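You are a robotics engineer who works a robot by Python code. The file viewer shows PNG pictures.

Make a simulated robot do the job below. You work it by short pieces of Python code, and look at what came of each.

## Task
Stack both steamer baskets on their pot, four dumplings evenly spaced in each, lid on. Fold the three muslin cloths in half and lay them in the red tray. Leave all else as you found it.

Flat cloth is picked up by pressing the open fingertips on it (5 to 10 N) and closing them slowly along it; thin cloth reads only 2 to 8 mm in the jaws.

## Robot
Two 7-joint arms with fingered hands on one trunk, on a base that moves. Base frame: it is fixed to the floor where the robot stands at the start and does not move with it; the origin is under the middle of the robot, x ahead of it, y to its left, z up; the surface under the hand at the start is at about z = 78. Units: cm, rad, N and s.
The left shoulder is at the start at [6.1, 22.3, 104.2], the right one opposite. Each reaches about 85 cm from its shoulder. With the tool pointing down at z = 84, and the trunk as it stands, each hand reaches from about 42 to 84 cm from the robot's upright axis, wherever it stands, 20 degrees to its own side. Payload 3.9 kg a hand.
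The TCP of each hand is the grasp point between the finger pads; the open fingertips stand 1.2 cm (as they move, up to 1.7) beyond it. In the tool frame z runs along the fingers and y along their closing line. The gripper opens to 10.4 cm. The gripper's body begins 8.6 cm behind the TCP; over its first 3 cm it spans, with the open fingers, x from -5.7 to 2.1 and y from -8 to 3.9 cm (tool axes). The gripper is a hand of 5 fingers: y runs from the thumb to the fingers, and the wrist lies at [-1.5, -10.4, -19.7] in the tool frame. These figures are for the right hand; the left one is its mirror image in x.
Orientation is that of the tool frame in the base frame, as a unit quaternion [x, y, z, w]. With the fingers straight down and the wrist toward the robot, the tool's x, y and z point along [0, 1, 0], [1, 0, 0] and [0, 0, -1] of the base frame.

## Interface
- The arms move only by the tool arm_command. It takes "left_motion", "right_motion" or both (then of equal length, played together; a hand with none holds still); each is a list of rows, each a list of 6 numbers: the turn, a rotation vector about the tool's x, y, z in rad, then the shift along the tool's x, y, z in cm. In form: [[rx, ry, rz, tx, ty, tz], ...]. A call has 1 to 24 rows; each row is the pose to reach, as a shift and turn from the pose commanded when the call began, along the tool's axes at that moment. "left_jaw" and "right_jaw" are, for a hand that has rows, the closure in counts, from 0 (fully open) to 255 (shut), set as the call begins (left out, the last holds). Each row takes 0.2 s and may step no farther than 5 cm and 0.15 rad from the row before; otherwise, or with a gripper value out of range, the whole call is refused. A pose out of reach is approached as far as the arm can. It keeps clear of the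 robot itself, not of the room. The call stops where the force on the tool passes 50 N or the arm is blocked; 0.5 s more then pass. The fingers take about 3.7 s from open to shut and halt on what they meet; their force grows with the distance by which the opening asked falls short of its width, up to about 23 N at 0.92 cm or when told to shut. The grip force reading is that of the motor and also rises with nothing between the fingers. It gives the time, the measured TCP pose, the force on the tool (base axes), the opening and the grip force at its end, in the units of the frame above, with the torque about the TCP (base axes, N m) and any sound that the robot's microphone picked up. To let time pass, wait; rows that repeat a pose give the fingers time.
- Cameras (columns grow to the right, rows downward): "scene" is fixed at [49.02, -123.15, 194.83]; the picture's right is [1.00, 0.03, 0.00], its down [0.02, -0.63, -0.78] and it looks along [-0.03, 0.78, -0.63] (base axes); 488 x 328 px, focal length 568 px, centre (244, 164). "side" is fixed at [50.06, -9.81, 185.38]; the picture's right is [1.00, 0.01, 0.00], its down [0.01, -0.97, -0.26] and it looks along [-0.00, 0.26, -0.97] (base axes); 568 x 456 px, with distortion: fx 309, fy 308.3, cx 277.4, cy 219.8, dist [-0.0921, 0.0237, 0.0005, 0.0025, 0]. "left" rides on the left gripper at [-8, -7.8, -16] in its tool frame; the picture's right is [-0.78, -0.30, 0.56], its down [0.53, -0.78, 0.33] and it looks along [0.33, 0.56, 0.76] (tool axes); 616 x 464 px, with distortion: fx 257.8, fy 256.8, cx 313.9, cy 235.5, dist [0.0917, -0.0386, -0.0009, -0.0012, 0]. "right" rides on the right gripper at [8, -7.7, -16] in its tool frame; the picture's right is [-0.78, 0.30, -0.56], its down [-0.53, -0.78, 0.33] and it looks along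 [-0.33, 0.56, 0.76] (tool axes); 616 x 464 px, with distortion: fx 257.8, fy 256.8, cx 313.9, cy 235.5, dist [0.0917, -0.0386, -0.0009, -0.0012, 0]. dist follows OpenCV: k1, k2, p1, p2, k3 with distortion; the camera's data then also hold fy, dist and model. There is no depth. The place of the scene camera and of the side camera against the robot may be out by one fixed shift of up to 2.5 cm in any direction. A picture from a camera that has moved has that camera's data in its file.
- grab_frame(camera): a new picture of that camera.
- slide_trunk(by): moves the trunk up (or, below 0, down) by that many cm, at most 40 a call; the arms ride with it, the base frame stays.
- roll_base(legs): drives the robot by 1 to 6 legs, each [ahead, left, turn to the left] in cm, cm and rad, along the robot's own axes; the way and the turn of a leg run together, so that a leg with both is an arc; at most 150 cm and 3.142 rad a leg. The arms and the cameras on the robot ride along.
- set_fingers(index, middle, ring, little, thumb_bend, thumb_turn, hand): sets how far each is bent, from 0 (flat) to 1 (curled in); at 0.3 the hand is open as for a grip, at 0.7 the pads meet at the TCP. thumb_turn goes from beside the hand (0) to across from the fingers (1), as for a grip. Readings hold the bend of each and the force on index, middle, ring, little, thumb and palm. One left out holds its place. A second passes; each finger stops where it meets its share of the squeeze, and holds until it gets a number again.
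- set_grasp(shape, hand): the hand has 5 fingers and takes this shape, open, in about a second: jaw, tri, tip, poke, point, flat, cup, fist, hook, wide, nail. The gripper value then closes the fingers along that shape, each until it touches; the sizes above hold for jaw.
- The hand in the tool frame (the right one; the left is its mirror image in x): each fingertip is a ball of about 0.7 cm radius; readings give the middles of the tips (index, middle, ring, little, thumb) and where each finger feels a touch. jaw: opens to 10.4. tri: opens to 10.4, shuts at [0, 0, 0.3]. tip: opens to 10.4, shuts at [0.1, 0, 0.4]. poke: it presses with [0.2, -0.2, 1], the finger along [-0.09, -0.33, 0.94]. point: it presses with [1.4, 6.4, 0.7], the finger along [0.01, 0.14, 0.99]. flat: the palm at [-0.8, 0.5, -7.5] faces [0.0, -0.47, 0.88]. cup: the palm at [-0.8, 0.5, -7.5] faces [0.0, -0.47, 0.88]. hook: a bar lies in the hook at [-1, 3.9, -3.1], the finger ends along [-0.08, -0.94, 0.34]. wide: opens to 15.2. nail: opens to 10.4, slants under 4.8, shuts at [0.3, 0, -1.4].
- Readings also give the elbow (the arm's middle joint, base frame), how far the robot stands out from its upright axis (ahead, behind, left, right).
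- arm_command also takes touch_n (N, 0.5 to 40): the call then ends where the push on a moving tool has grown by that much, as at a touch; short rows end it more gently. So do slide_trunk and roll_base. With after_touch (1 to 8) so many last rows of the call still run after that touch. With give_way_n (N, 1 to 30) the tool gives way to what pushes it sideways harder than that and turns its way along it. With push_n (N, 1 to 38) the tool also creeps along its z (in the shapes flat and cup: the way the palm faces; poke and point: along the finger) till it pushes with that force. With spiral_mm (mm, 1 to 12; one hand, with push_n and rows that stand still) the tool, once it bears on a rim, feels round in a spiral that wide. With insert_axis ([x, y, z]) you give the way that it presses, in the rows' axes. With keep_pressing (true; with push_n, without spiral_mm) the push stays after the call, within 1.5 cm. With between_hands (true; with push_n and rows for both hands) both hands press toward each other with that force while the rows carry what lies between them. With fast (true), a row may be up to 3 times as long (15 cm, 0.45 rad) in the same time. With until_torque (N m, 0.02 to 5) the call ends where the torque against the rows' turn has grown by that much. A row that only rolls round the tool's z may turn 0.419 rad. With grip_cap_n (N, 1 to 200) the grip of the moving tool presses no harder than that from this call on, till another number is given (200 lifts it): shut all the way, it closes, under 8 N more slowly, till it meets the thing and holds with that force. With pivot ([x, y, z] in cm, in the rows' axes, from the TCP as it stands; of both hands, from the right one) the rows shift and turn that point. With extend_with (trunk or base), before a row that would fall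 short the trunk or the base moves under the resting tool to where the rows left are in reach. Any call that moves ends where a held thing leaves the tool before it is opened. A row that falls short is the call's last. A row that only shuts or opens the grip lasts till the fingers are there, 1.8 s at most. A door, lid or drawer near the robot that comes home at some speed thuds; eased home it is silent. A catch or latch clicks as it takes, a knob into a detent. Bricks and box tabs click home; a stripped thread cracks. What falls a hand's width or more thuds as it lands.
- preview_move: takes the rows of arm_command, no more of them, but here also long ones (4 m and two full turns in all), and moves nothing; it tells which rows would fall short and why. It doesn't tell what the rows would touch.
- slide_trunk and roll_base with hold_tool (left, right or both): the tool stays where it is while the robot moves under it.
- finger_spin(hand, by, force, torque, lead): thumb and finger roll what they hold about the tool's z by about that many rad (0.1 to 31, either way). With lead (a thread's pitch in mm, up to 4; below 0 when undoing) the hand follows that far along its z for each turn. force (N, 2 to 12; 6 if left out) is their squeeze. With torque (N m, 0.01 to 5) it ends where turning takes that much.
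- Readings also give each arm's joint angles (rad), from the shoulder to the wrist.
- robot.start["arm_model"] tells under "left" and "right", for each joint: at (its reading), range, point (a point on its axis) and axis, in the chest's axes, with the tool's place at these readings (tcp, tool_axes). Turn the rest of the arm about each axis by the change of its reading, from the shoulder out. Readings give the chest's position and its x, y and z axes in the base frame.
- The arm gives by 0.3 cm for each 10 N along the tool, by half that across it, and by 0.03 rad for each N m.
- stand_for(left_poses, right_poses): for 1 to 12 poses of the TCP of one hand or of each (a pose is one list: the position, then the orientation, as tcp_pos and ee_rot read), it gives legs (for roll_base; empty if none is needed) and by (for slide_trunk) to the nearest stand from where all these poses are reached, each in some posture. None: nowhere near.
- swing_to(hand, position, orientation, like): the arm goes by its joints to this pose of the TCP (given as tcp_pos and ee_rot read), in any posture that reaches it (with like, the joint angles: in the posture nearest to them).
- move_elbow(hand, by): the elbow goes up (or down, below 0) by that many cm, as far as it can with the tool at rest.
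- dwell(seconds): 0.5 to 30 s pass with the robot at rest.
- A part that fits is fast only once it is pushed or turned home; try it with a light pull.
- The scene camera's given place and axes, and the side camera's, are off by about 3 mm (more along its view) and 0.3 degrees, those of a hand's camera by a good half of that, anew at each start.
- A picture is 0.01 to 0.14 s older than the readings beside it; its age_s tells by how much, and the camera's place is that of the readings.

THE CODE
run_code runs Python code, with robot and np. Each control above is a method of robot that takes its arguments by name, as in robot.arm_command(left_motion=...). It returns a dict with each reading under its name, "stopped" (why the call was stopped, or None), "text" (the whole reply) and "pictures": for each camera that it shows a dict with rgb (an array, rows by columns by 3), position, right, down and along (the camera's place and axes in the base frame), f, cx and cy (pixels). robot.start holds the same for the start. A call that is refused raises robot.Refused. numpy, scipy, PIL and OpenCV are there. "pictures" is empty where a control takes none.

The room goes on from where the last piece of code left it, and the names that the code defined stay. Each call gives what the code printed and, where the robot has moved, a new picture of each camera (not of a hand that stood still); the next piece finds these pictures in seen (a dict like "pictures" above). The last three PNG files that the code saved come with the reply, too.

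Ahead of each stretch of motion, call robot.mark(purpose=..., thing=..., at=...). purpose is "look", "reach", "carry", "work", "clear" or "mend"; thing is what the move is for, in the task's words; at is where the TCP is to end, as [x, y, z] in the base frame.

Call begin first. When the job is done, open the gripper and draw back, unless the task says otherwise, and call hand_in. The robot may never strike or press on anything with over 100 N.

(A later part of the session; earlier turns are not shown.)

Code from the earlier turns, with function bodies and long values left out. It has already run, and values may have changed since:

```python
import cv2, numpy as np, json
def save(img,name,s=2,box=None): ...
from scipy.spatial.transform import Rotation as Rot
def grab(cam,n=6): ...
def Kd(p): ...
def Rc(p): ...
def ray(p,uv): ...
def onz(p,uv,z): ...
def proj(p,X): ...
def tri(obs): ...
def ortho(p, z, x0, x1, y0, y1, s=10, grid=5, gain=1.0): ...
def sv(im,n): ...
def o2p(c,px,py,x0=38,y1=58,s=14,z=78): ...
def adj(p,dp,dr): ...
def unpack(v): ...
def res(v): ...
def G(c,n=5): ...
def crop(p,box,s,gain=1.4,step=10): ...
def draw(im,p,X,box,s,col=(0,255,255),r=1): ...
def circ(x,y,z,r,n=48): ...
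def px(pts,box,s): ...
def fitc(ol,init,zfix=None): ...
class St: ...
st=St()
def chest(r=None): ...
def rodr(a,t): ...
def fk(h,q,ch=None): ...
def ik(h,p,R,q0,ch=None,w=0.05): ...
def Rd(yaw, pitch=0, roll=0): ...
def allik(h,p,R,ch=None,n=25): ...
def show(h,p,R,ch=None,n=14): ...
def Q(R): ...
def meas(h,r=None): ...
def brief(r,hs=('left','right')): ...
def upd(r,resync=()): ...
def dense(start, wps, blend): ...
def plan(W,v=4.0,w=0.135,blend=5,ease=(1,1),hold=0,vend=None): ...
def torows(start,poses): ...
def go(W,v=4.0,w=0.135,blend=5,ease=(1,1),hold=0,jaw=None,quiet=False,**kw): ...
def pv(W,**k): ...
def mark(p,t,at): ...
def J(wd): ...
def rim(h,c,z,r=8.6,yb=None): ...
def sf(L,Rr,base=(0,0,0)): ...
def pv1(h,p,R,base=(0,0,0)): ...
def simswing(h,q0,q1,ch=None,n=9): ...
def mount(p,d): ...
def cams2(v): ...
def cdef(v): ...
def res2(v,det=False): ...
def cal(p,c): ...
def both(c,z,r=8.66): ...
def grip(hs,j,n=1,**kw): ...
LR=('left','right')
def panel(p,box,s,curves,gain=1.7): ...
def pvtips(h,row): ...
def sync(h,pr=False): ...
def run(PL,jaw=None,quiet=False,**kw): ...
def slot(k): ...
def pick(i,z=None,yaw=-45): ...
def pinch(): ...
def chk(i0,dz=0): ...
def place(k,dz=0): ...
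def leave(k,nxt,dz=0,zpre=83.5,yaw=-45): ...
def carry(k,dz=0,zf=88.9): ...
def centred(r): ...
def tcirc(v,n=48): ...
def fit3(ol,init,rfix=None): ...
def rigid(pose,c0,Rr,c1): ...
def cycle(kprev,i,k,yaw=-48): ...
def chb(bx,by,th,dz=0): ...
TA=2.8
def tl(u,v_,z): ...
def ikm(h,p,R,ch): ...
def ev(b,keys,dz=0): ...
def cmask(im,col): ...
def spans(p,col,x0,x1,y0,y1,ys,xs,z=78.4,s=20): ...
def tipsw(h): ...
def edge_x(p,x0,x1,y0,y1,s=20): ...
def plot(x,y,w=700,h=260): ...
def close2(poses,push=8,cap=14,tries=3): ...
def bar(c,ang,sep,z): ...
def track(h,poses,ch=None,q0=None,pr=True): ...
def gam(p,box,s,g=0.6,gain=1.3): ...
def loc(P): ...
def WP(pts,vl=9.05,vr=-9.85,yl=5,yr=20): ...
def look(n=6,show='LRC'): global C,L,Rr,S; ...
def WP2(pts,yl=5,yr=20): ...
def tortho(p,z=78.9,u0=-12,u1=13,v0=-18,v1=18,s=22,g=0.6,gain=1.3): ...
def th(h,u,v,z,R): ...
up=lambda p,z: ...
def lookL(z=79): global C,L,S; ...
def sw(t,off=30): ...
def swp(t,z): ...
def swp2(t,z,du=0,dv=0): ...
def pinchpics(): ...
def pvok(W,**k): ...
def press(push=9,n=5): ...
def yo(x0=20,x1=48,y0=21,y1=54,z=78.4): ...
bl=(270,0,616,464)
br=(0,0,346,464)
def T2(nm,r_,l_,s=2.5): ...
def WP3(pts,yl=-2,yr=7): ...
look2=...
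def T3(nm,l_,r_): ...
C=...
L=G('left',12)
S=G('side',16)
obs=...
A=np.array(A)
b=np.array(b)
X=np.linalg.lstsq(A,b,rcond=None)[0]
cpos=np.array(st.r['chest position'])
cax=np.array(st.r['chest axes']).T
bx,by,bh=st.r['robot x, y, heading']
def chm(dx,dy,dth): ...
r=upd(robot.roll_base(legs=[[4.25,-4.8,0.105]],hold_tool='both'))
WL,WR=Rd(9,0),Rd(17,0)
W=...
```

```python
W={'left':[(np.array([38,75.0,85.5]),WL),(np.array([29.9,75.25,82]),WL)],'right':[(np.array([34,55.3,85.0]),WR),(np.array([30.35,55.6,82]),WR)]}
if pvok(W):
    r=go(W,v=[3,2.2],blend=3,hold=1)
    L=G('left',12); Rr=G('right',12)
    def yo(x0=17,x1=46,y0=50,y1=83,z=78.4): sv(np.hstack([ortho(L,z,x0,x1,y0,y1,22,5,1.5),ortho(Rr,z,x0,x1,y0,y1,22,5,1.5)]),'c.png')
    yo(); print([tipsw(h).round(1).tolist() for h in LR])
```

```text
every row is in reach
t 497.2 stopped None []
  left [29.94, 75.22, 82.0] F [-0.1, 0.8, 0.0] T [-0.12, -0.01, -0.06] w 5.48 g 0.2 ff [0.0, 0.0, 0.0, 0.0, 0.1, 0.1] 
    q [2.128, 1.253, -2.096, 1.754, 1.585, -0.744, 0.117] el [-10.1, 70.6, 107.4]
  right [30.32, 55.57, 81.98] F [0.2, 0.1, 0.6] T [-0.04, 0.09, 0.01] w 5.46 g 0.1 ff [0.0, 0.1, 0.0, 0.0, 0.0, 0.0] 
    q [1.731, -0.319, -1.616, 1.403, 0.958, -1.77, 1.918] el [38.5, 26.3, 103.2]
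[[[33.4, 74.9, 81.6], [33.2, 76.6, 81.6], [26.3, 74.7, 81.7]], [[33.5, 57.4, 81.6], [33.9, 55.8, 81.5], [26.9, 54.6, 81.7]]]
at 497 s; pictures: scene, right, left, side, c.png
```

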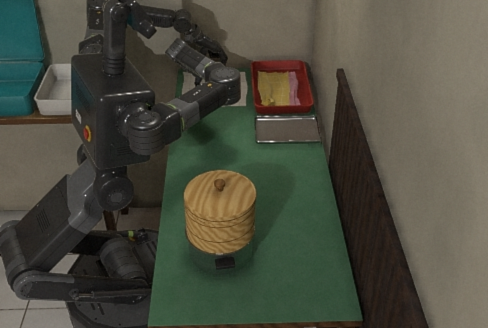

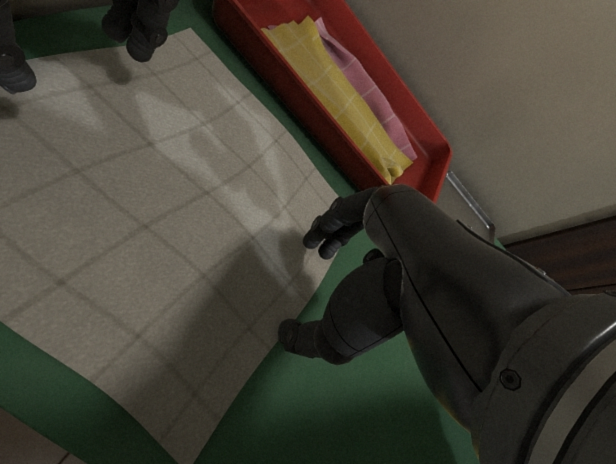

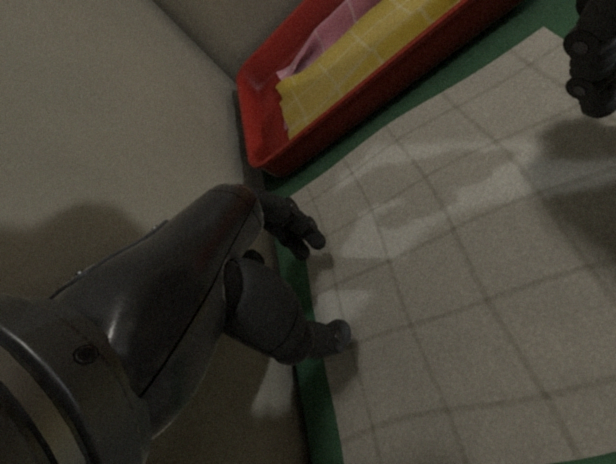

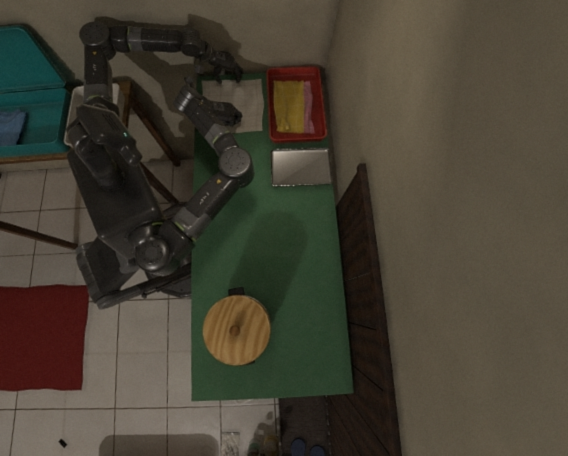

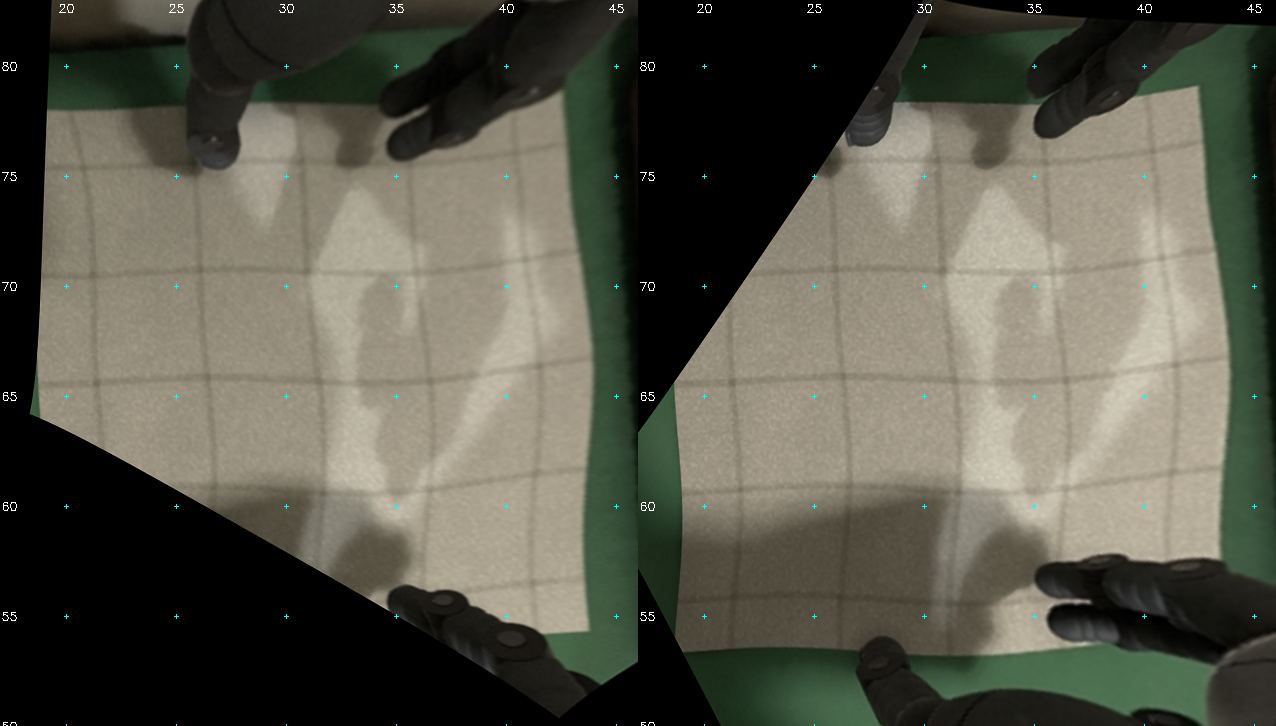

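```python
W={'left':[(np.array([29.85,75.25,79.7]),WL)],'right':[(np.array([30.3,55.65,79.7]),WR)]}
if pvok(W):
    r=go(W,v=1.2,hold=2,quiet=True)
    press(9)
    mark('work','white muslin cloth',st.cmd['left'][0])
    r=grip(LR,J(2.8),6,push_n=8,grip_cap_n=14)
    L=G('left',12); Rr=G('right',12)
    for h in LR: print(h,pvtips(h,[0.]*6).round(2)[[0,1,4]].tolist(),st.cmd[h][0])
    yo(); sv(np.hstack([gam(L,(280,200,420,360),5,1.0,1.8),gam(Rr,(220,200,360,360),5,1.0,1.8)]),'b.png')
```

```text
every row is in reach
t 500.0 stopped None []
  left [29.96, 75.22, 79.13] F [-0.8, 0.6, 10.0] T [-0.11, 0.04, -0.07] w 5.52 g 0.0 ff [0.1, 0.1, 0.0, 0.0, 1.3, 0.1] 
    q [2.068, 1.232, -2.136, 1.733, 1.555, -0.649, 0.127] el [-9.5, 70.7, 107.1]
  right [30.31, 55.68, 79.16] F [1.1, 0.5, 9.6] T [-0.08, 0.04, 0.07] w 5.57 g 0.2 ff [0.1, 0.1, 0.0, 0.0, 0.1, 0.0] 
    q [1.672, -0.326, -1.667, 1.381, 0.906, -1.728, 1.934] el [38.2, 26.3, 101.6]
left dF [-0.7 -0.3 10. ] cop x,y -0.60 0.00 [[33.45, 74.88, 78.73], [33.2, 76.65, 78.8], [26.35, 74.7, 78.84]]
right dF [1.  0.1 8.9] cop x,y 0.56 0.00 [[33.42, 57.52, 78.74], [33.93, 55.89, 78.77], [26.93, 54.52, 78.86]]
t 502.4 stopped None []
  left [30.07, 75.38, 79.02] F [2.2, 3.5, 9.4] T [-0.14, -0.06, 0.0] w 1.76 g 0.5 ff [0.0, 0.0, 0.1, 0.0, 2.4, 0.1] 
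    q [2.065, 1.236, -2.135, 1.733, 1.552, -0.641, 0.129] el [-9.5, 70.7, 107.0]
  right [30.52, 55.65, 79.12] F [3.5, 1.1, 9.6] T [0.04, 0.0, -0.01] w 1.74 g 0.9 ff [0.1, 0.0, 0.0, 0.1, 0.0, 0.0] 
    q [1.67, -0.323, -1.669, 1.386, 0.901, -1.731, 1.941] el [38.3, 26.3, 101.6]
left [[30.8, 74.6, 78.1], [31.0, 76.3, 78.1], [28.5, 74.9, 78.3]] [29.83 75.25 78.4 ]
right [[31.1, 56.7, 78.4], [32.1, 55.2, 78.4], [29.0, 55.4, 78.5]] [30.29 55.64 78.7 ]
at 502 s; pictures: scene, right, left, side, c.png, b.png
```

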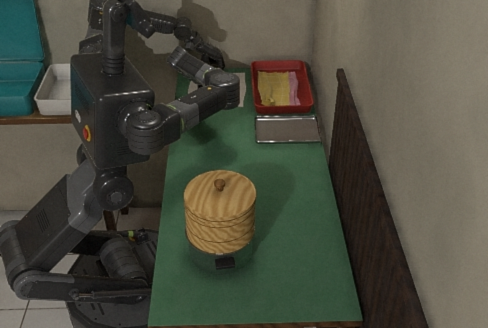

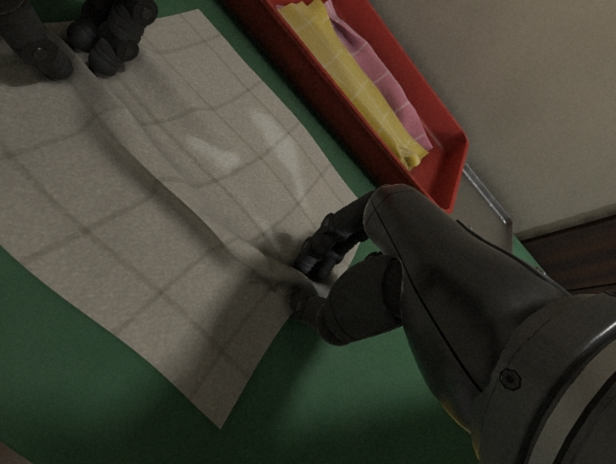

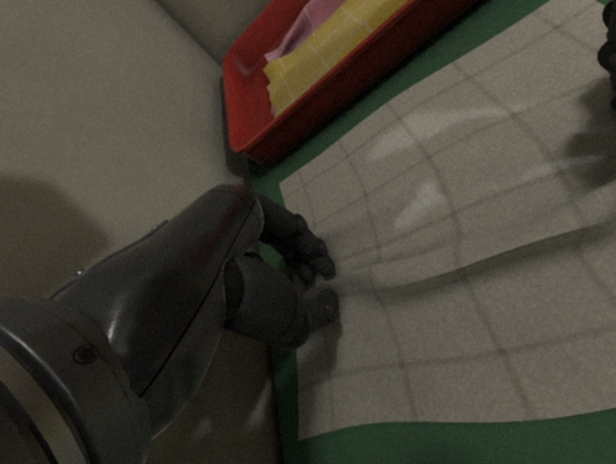

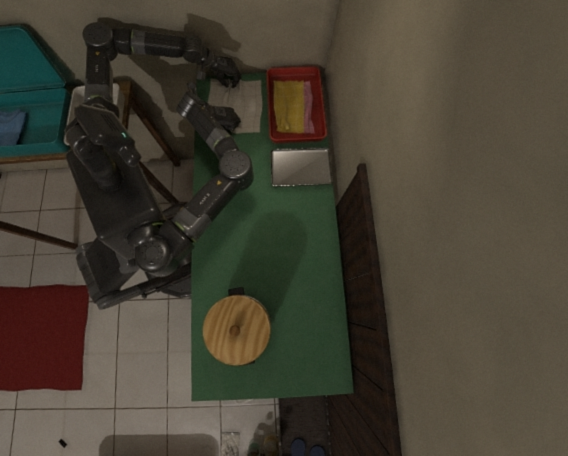

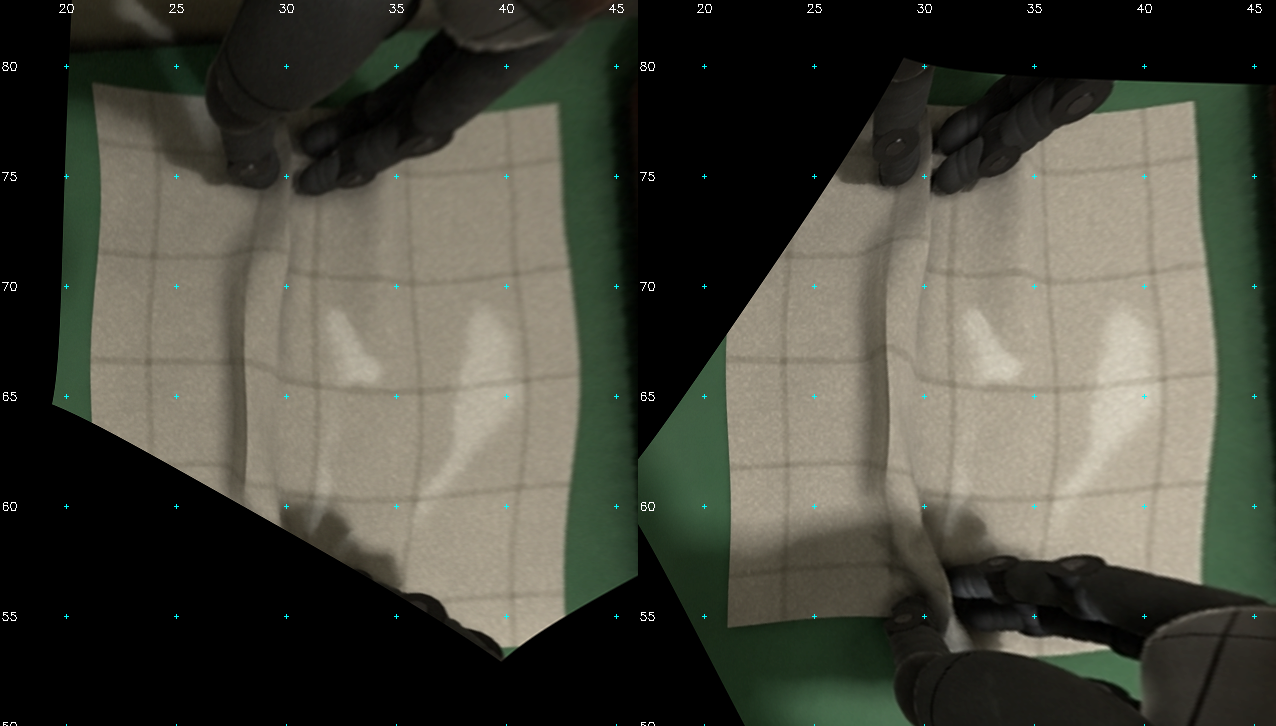

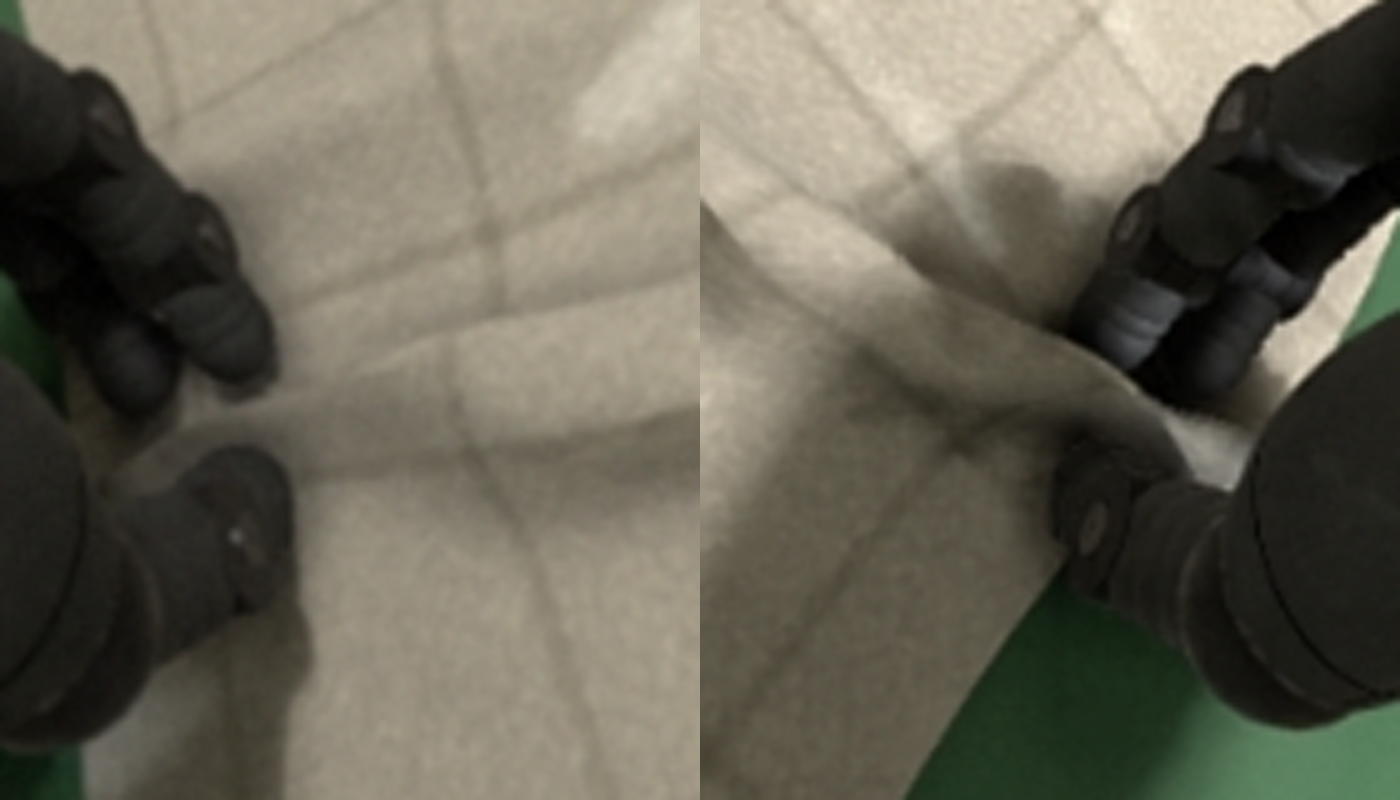

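```python
WR7=Rd(17,7)
pl=st.cmd['left'][0]; pr_=st.cmd['right'][0]
r=go({'left':[(pl+[0,0,0.25],WL)],'right':[(pr_+[0,0,0.25],WR7)]},v=1,w=0.07,push_n=7)
r=close2({'left':(st.cmd['left'][0],WL),'right':(st.cmd['right'][0],WR7)},push=7,cap=14)
L=G('left',12); Rr=G('right',12)
for h in LR: print(h,pvtips(h,[0.]*6).round(2)[[0,1,4]].tolist(),st.cmd[h][0])
yo(); sv(np.hstack([gam(L,(280,200,420,360),5,1.0,1.8),gam(Rr,(220,200,360,360),5,1.0,1.8)]),'b.png')
sv(np.hstack([gam(Rr,(0,0,180,150),4,1,2.0),gam(L,(466,30,616,180),4,1,2.0)]),'a.png')
```

```text
t 503.2 stopped None []
  left [29.94, 75.34, 79.11] F [1.8, 3.5, 5.5] T [-0.08, -0.08, -0.02] w 1.67 g 0.5 ff [0.0, 0.0, 0.0, 0.1, 0.1, 0.0] 
    q [2.068, 1.239, -2.133, 1.737, 1.55, -0.648, 0.129] el [-9.6, 70.7, 107.0]
  right [30.28, 55.64, 79.23] F [0.7, 0.4, 7.7] T [-0.09, 0.19, -0.02] w 1.69 g 0.4 ff [0.0, 0.1, 0.0, 0.0, 0.3, 0.1] 
    q [1.682, -0.356, -1.719, 1.414, 0.838, -1.772, 1.997] el [37.5, 26.9, 101.8]
t 505.4 stopped None []
  left [30.04, 75.35, 79.13] F [1.4, 3.4, 7.6] T [-0.14, -0.1, 0.0] w 0.22 g 13.7 ff [0.8, 0.0, 0.1, 0.0, 0.0, 0.0] 
    q [2.065, 1.236, -2.129, 1.733, 1.553, -0.648, 0.129] el [-9.5, 70.7, 107.0]
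  right [30.3, 55.63, 79.14] F [0.5, 0.0, 7.2] T [-0.05, 0.15, 0.01] w 0.62 g 13.9 ff [0.0, 0.1, 0.1, 0.0, 0.2, 0.0] 
    q [1.681, -0.356, -1.721, 1.414, 0.836, -1.772, 1.995] el [37.5, 26.9, 101.8]
left [-0.95, 0.53, 0.42] [0.88, 0.24, 0.18] [-0.21, -0.68, 0.09]
right [0.93, 0.6, 0.41] [-0.89, 0.86, 0.38] [0.02, -0.7, 0.09]
left [[30.4, 74.4, 78.3], [30.0, 76.2, 78.5], [29.1, 74.9, 78.5]] [29.84 75.25 78.7 ]
right [[30.7, 56.7, 78.5], [31.5, 55.1, 78.7], [29.6, 55.5, 78.7]] [30.32 55.65 78.84]
at 506 s; pictures: scene, right, left, side, c.png, b.png, a.png
```

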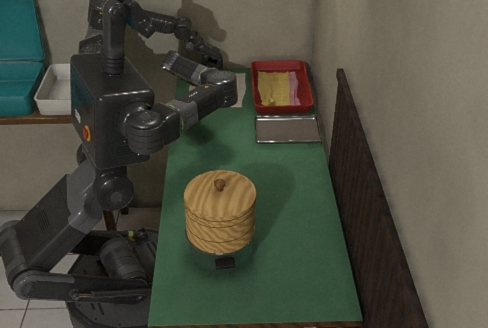

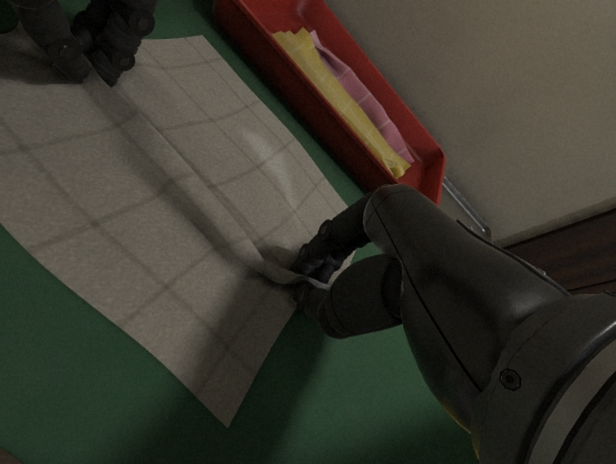

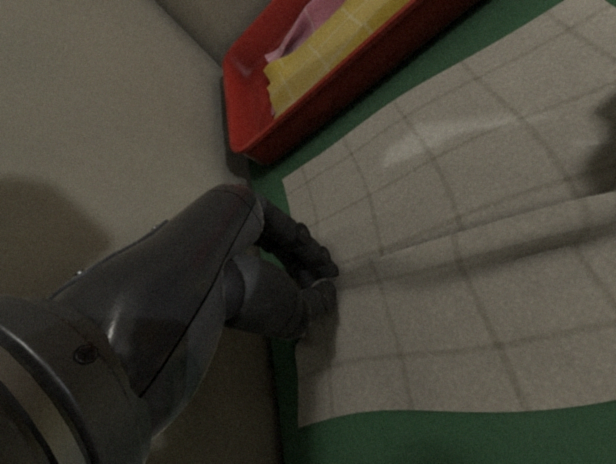

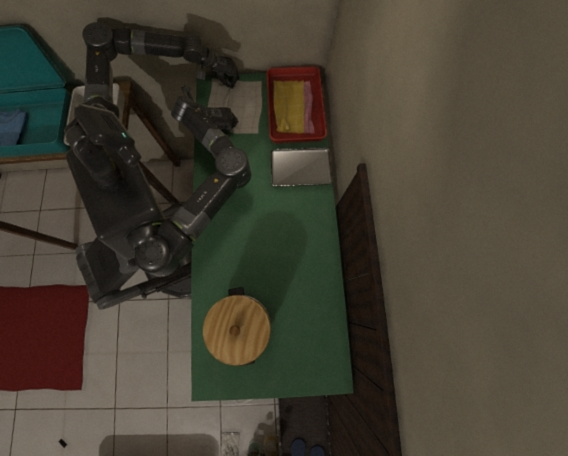

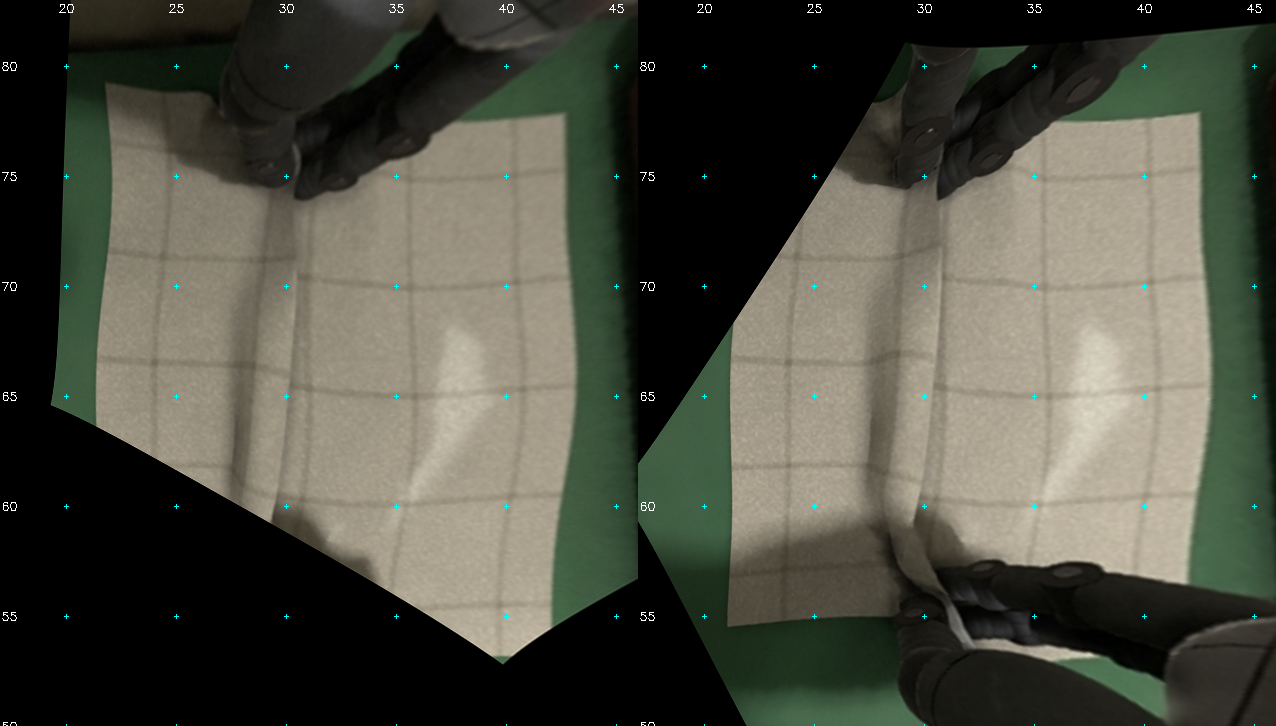

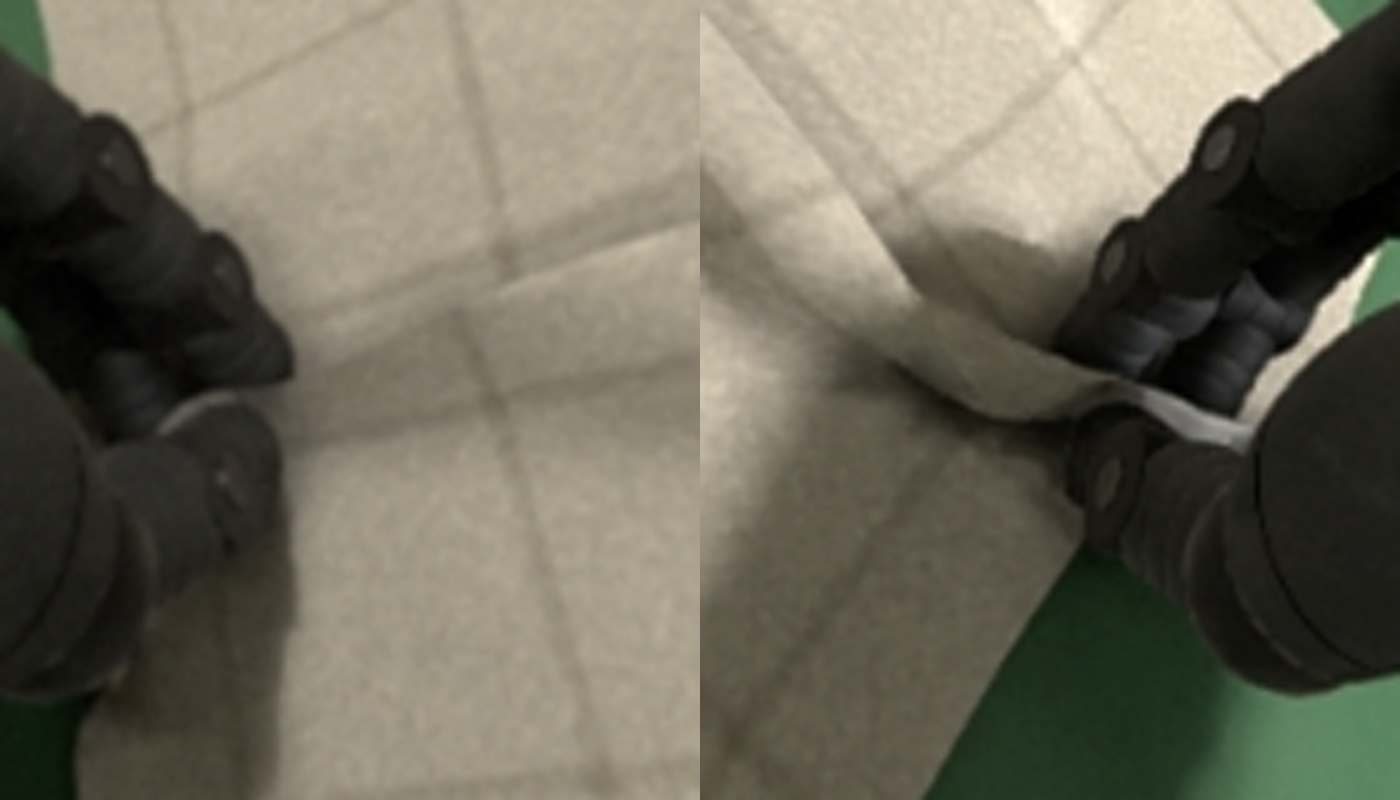

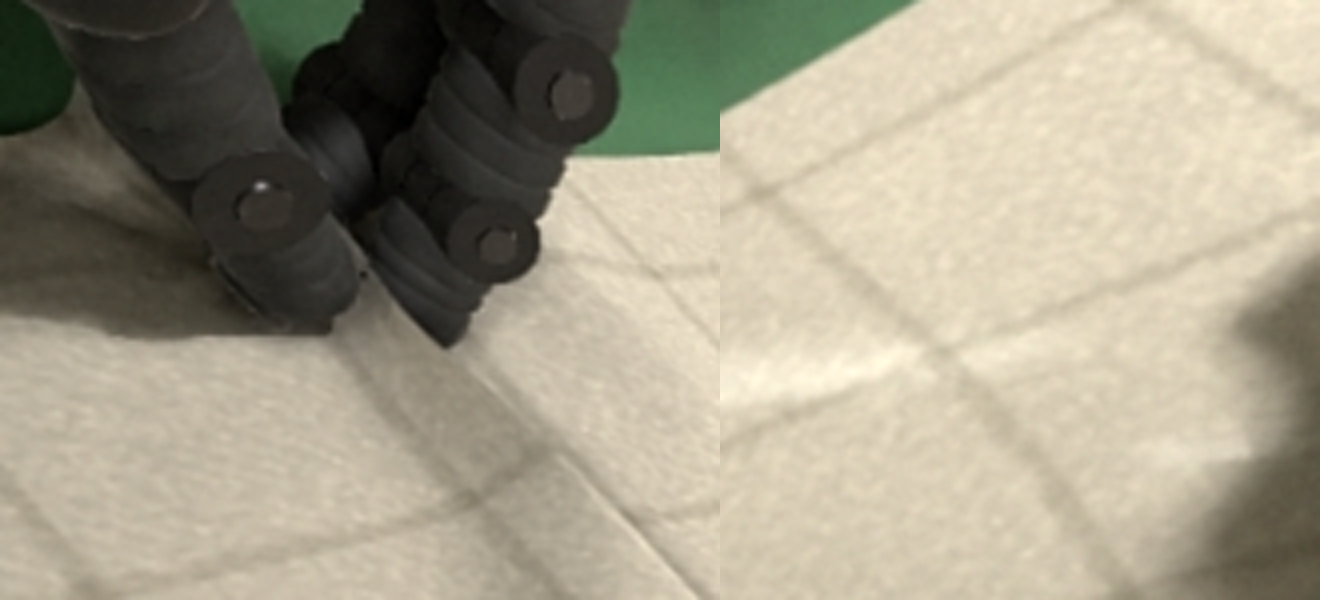

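```python
pl,pr_=st.cmd['left'][0],st.cmd['right'][0]
W={'left':[(up(pl,82),WL),(np.array([31,75.1,89]),Rd(9,2))],'right':[(up(pr_,82),WR7),(np.array([31.6,55.5,89]),Rd(17,5))]}
mark('carry','white muslin cloth',tl(1,9,83))
if pvok(W): r=go(W,v=[1.2,2.2],blend=1.5)
if r['left_gripper_width']<0.9 and not r['stopped']:
    L=G('left',8); Rr=G('right',8)
    sv(gam(L,bl,2.2,0.8,1.5),'a.png'); sv(gam(Rr,br,2.2,0.8,1.5),'b.png')
```

```text
every row is in reach
t 507.6 stopped None []
  left [31.0, 75.1, 89.04] F [-0.3, 0.4, -0.1] T [-0.12, -0.06, -0.05] w 0.0 g 14.9 ff [0.1, 0.1, 0.0, 0.0, 0.0, 0.0] 
    q [2.22, 1.243, -2.005, 1.742, 1.651, -0.885, 0.108] el [-10.1, 70.4, 108.8]
  right [31.6, 55.49, 89.03] F [0.0, 0.6, 0.5] T [-0.05, 0.08, -0.01] w 0.53 g 14.1 ff [0.0, 0.0, 0.1, 0.0, 0.0, 0.1] 
    q [1.894, -0.311, -1.569, 1.429, 1.021, -1.826, 1.895] el [38.5, 25.9, 108.3]
at 513 s; pictures: scene, right, left, side, a.png, b.png
```

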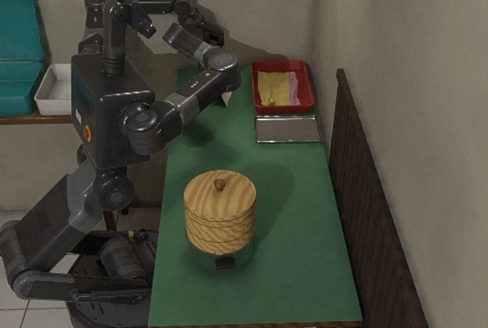

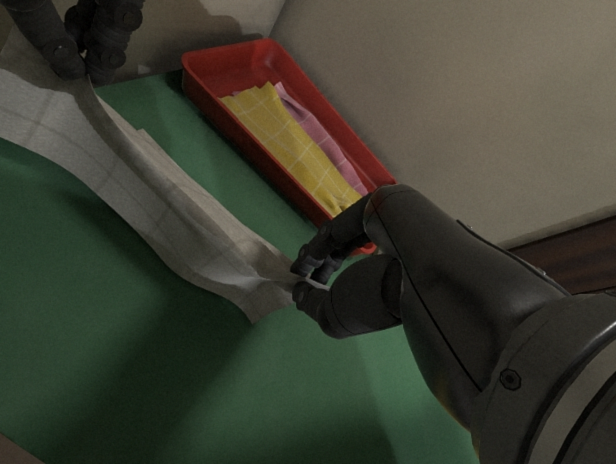

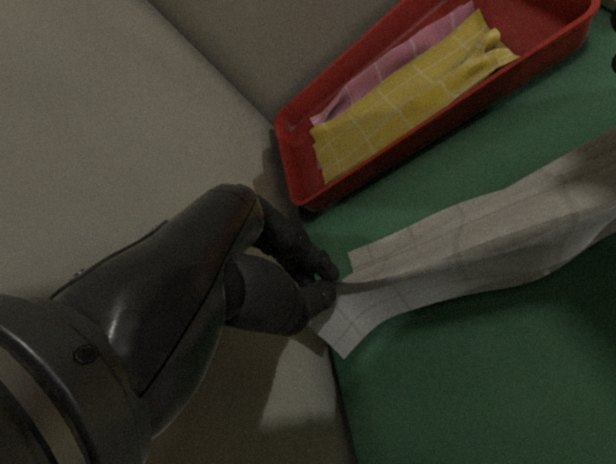

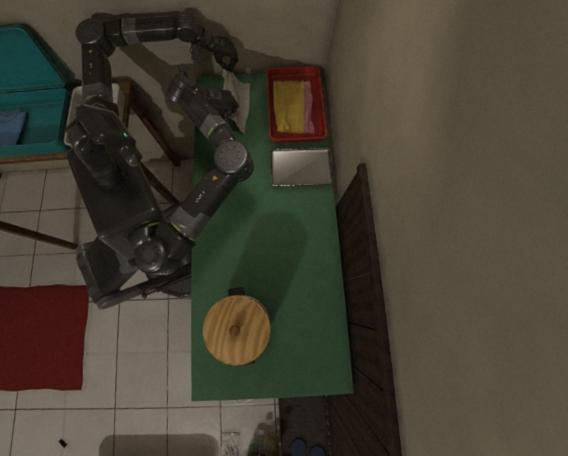

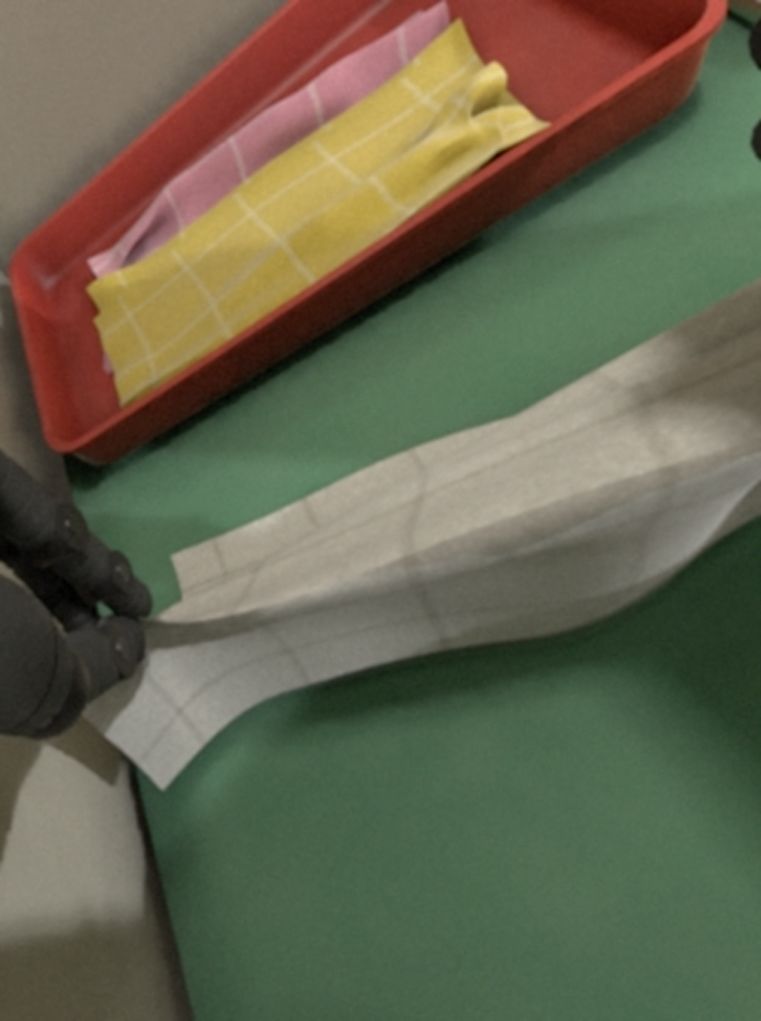

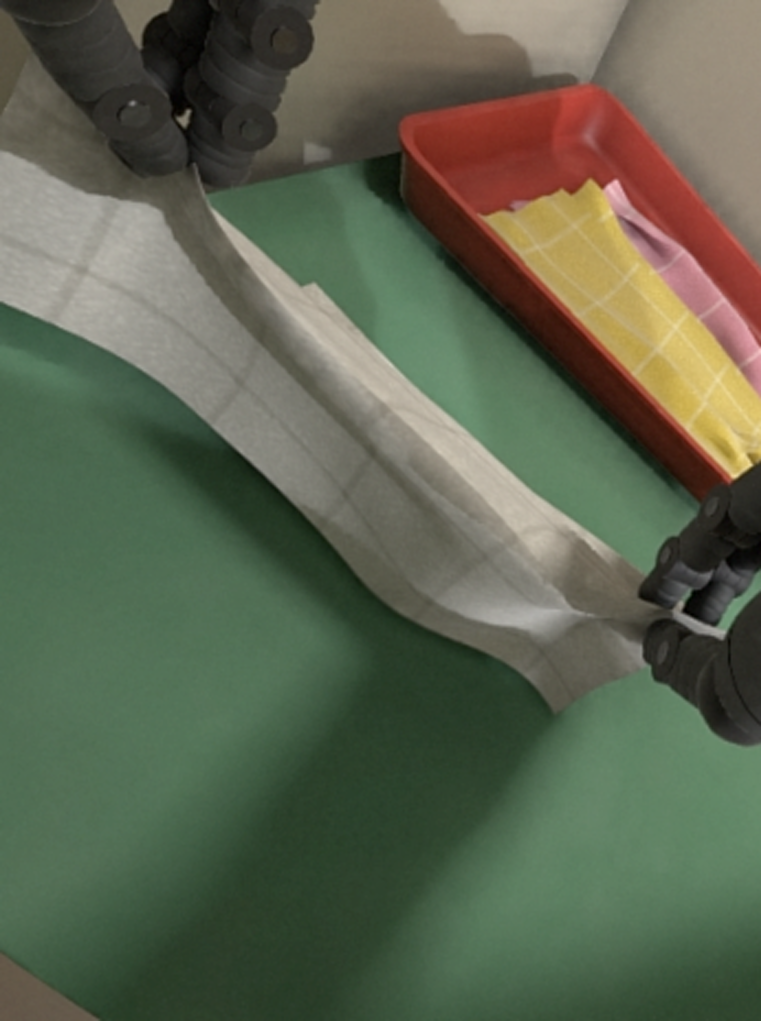

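```python
SEP=20.15
W={'left':[],'right':[]}
for c,ang,z,yl,yr,pt in (((34.5,65.1),2,95.5,7,15,3),((41,65.2),TA,98.5,6,14,3),((tl(-8,1.2,0)[:2]),TA,98.5,5,12,2)):
    a,b=bar(c,ang,SEP,z); W['left'].append((a,Rd(yl,pt))); W['right'].append((b,Rd(yr,pt)))
for h in LR: track(h,W[h])
if pvok(W):
    r=go(W,v=2.4,blend=4,hold=2)
    bs=(255,45,330,135); bc=(240,20,315,110); look2()
```

```text
left [34.1 75.2 95.5] err 0.00 q [ 2.27  1.13 -1.94  1.61  1.77 -0.98  0.03] pts [[-7.1, 70.5, 111.1], [22.6, 75.3, 114.7]]
left [40.5 75.3 98.5] err 0.00 q [ 2.23  0.92 -1.89  1.36  1.85 -1.   -0.03] pts [[-0.5, 69.9, 113.3], [29.0, 75.6, 117.7]]
left [48.4 75.8 98.5] err 0.00 q [ 2.12  0.65 -1.83  0.97  1.94 -1.03 -0.17] pts [[8.5, 67.4, 113.3], [37.1, 76.3, 117.8]]
right [34.9 55.  95.5] err 0.00 q [ 1.99 -0.26 -1.46  1.35  1.1  -1.86  1.77] pts [[39.5, 24.7, 111.4], [24.2, 50.6, 114.6]]
right [41.5 55.1 98.5] err 0.00 q [ 2.02 -0.18 -1.45  1.23  1.09 -1.79  1.61] pts [[41.0, 22.8, 112.7], [30.7, 50.9, 117.6]]
right [49.3 55.6 98.5] err 0.00 q [ 2.   -0.15 -1.48  1.02  1.07 -1.68  1.43] pts [[41.8, 22.2, 112.2], [38.8, 51.9, 117.8]]
every row is in reach
t 516.9 stopped None []
  left [48.37, 75.76, 98.49] F [0.1, -1.7, 0.0] T [-0.15, -0.03, -0.04] w 0.0 g 14.0 ff [0.0, 0.1, 0.0, 0.0, 0.1, 0.0] 
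    q [2.14, 0.646, -1.864, 0.977, 1.965, -1.023, -0.175] el [8.3, 67.2, 113.8]
  right [49.33, 55.71, 98.58] F [-0.2, 2.8, 0.5] T [-0.06, 0.08, -0.03] w 0.15 g 14.1 ff [0.1, 0.1, 0.0, 0.0, 0.1, 0.0] 
    q [2.061, -0.147, -1.562, 1.026, 1.168, -1.634, 1.456] el [41.4, 21.69, 113.8]
at 518 s; pictures: scene, right, left, side, a.png, b.png, c.png
```

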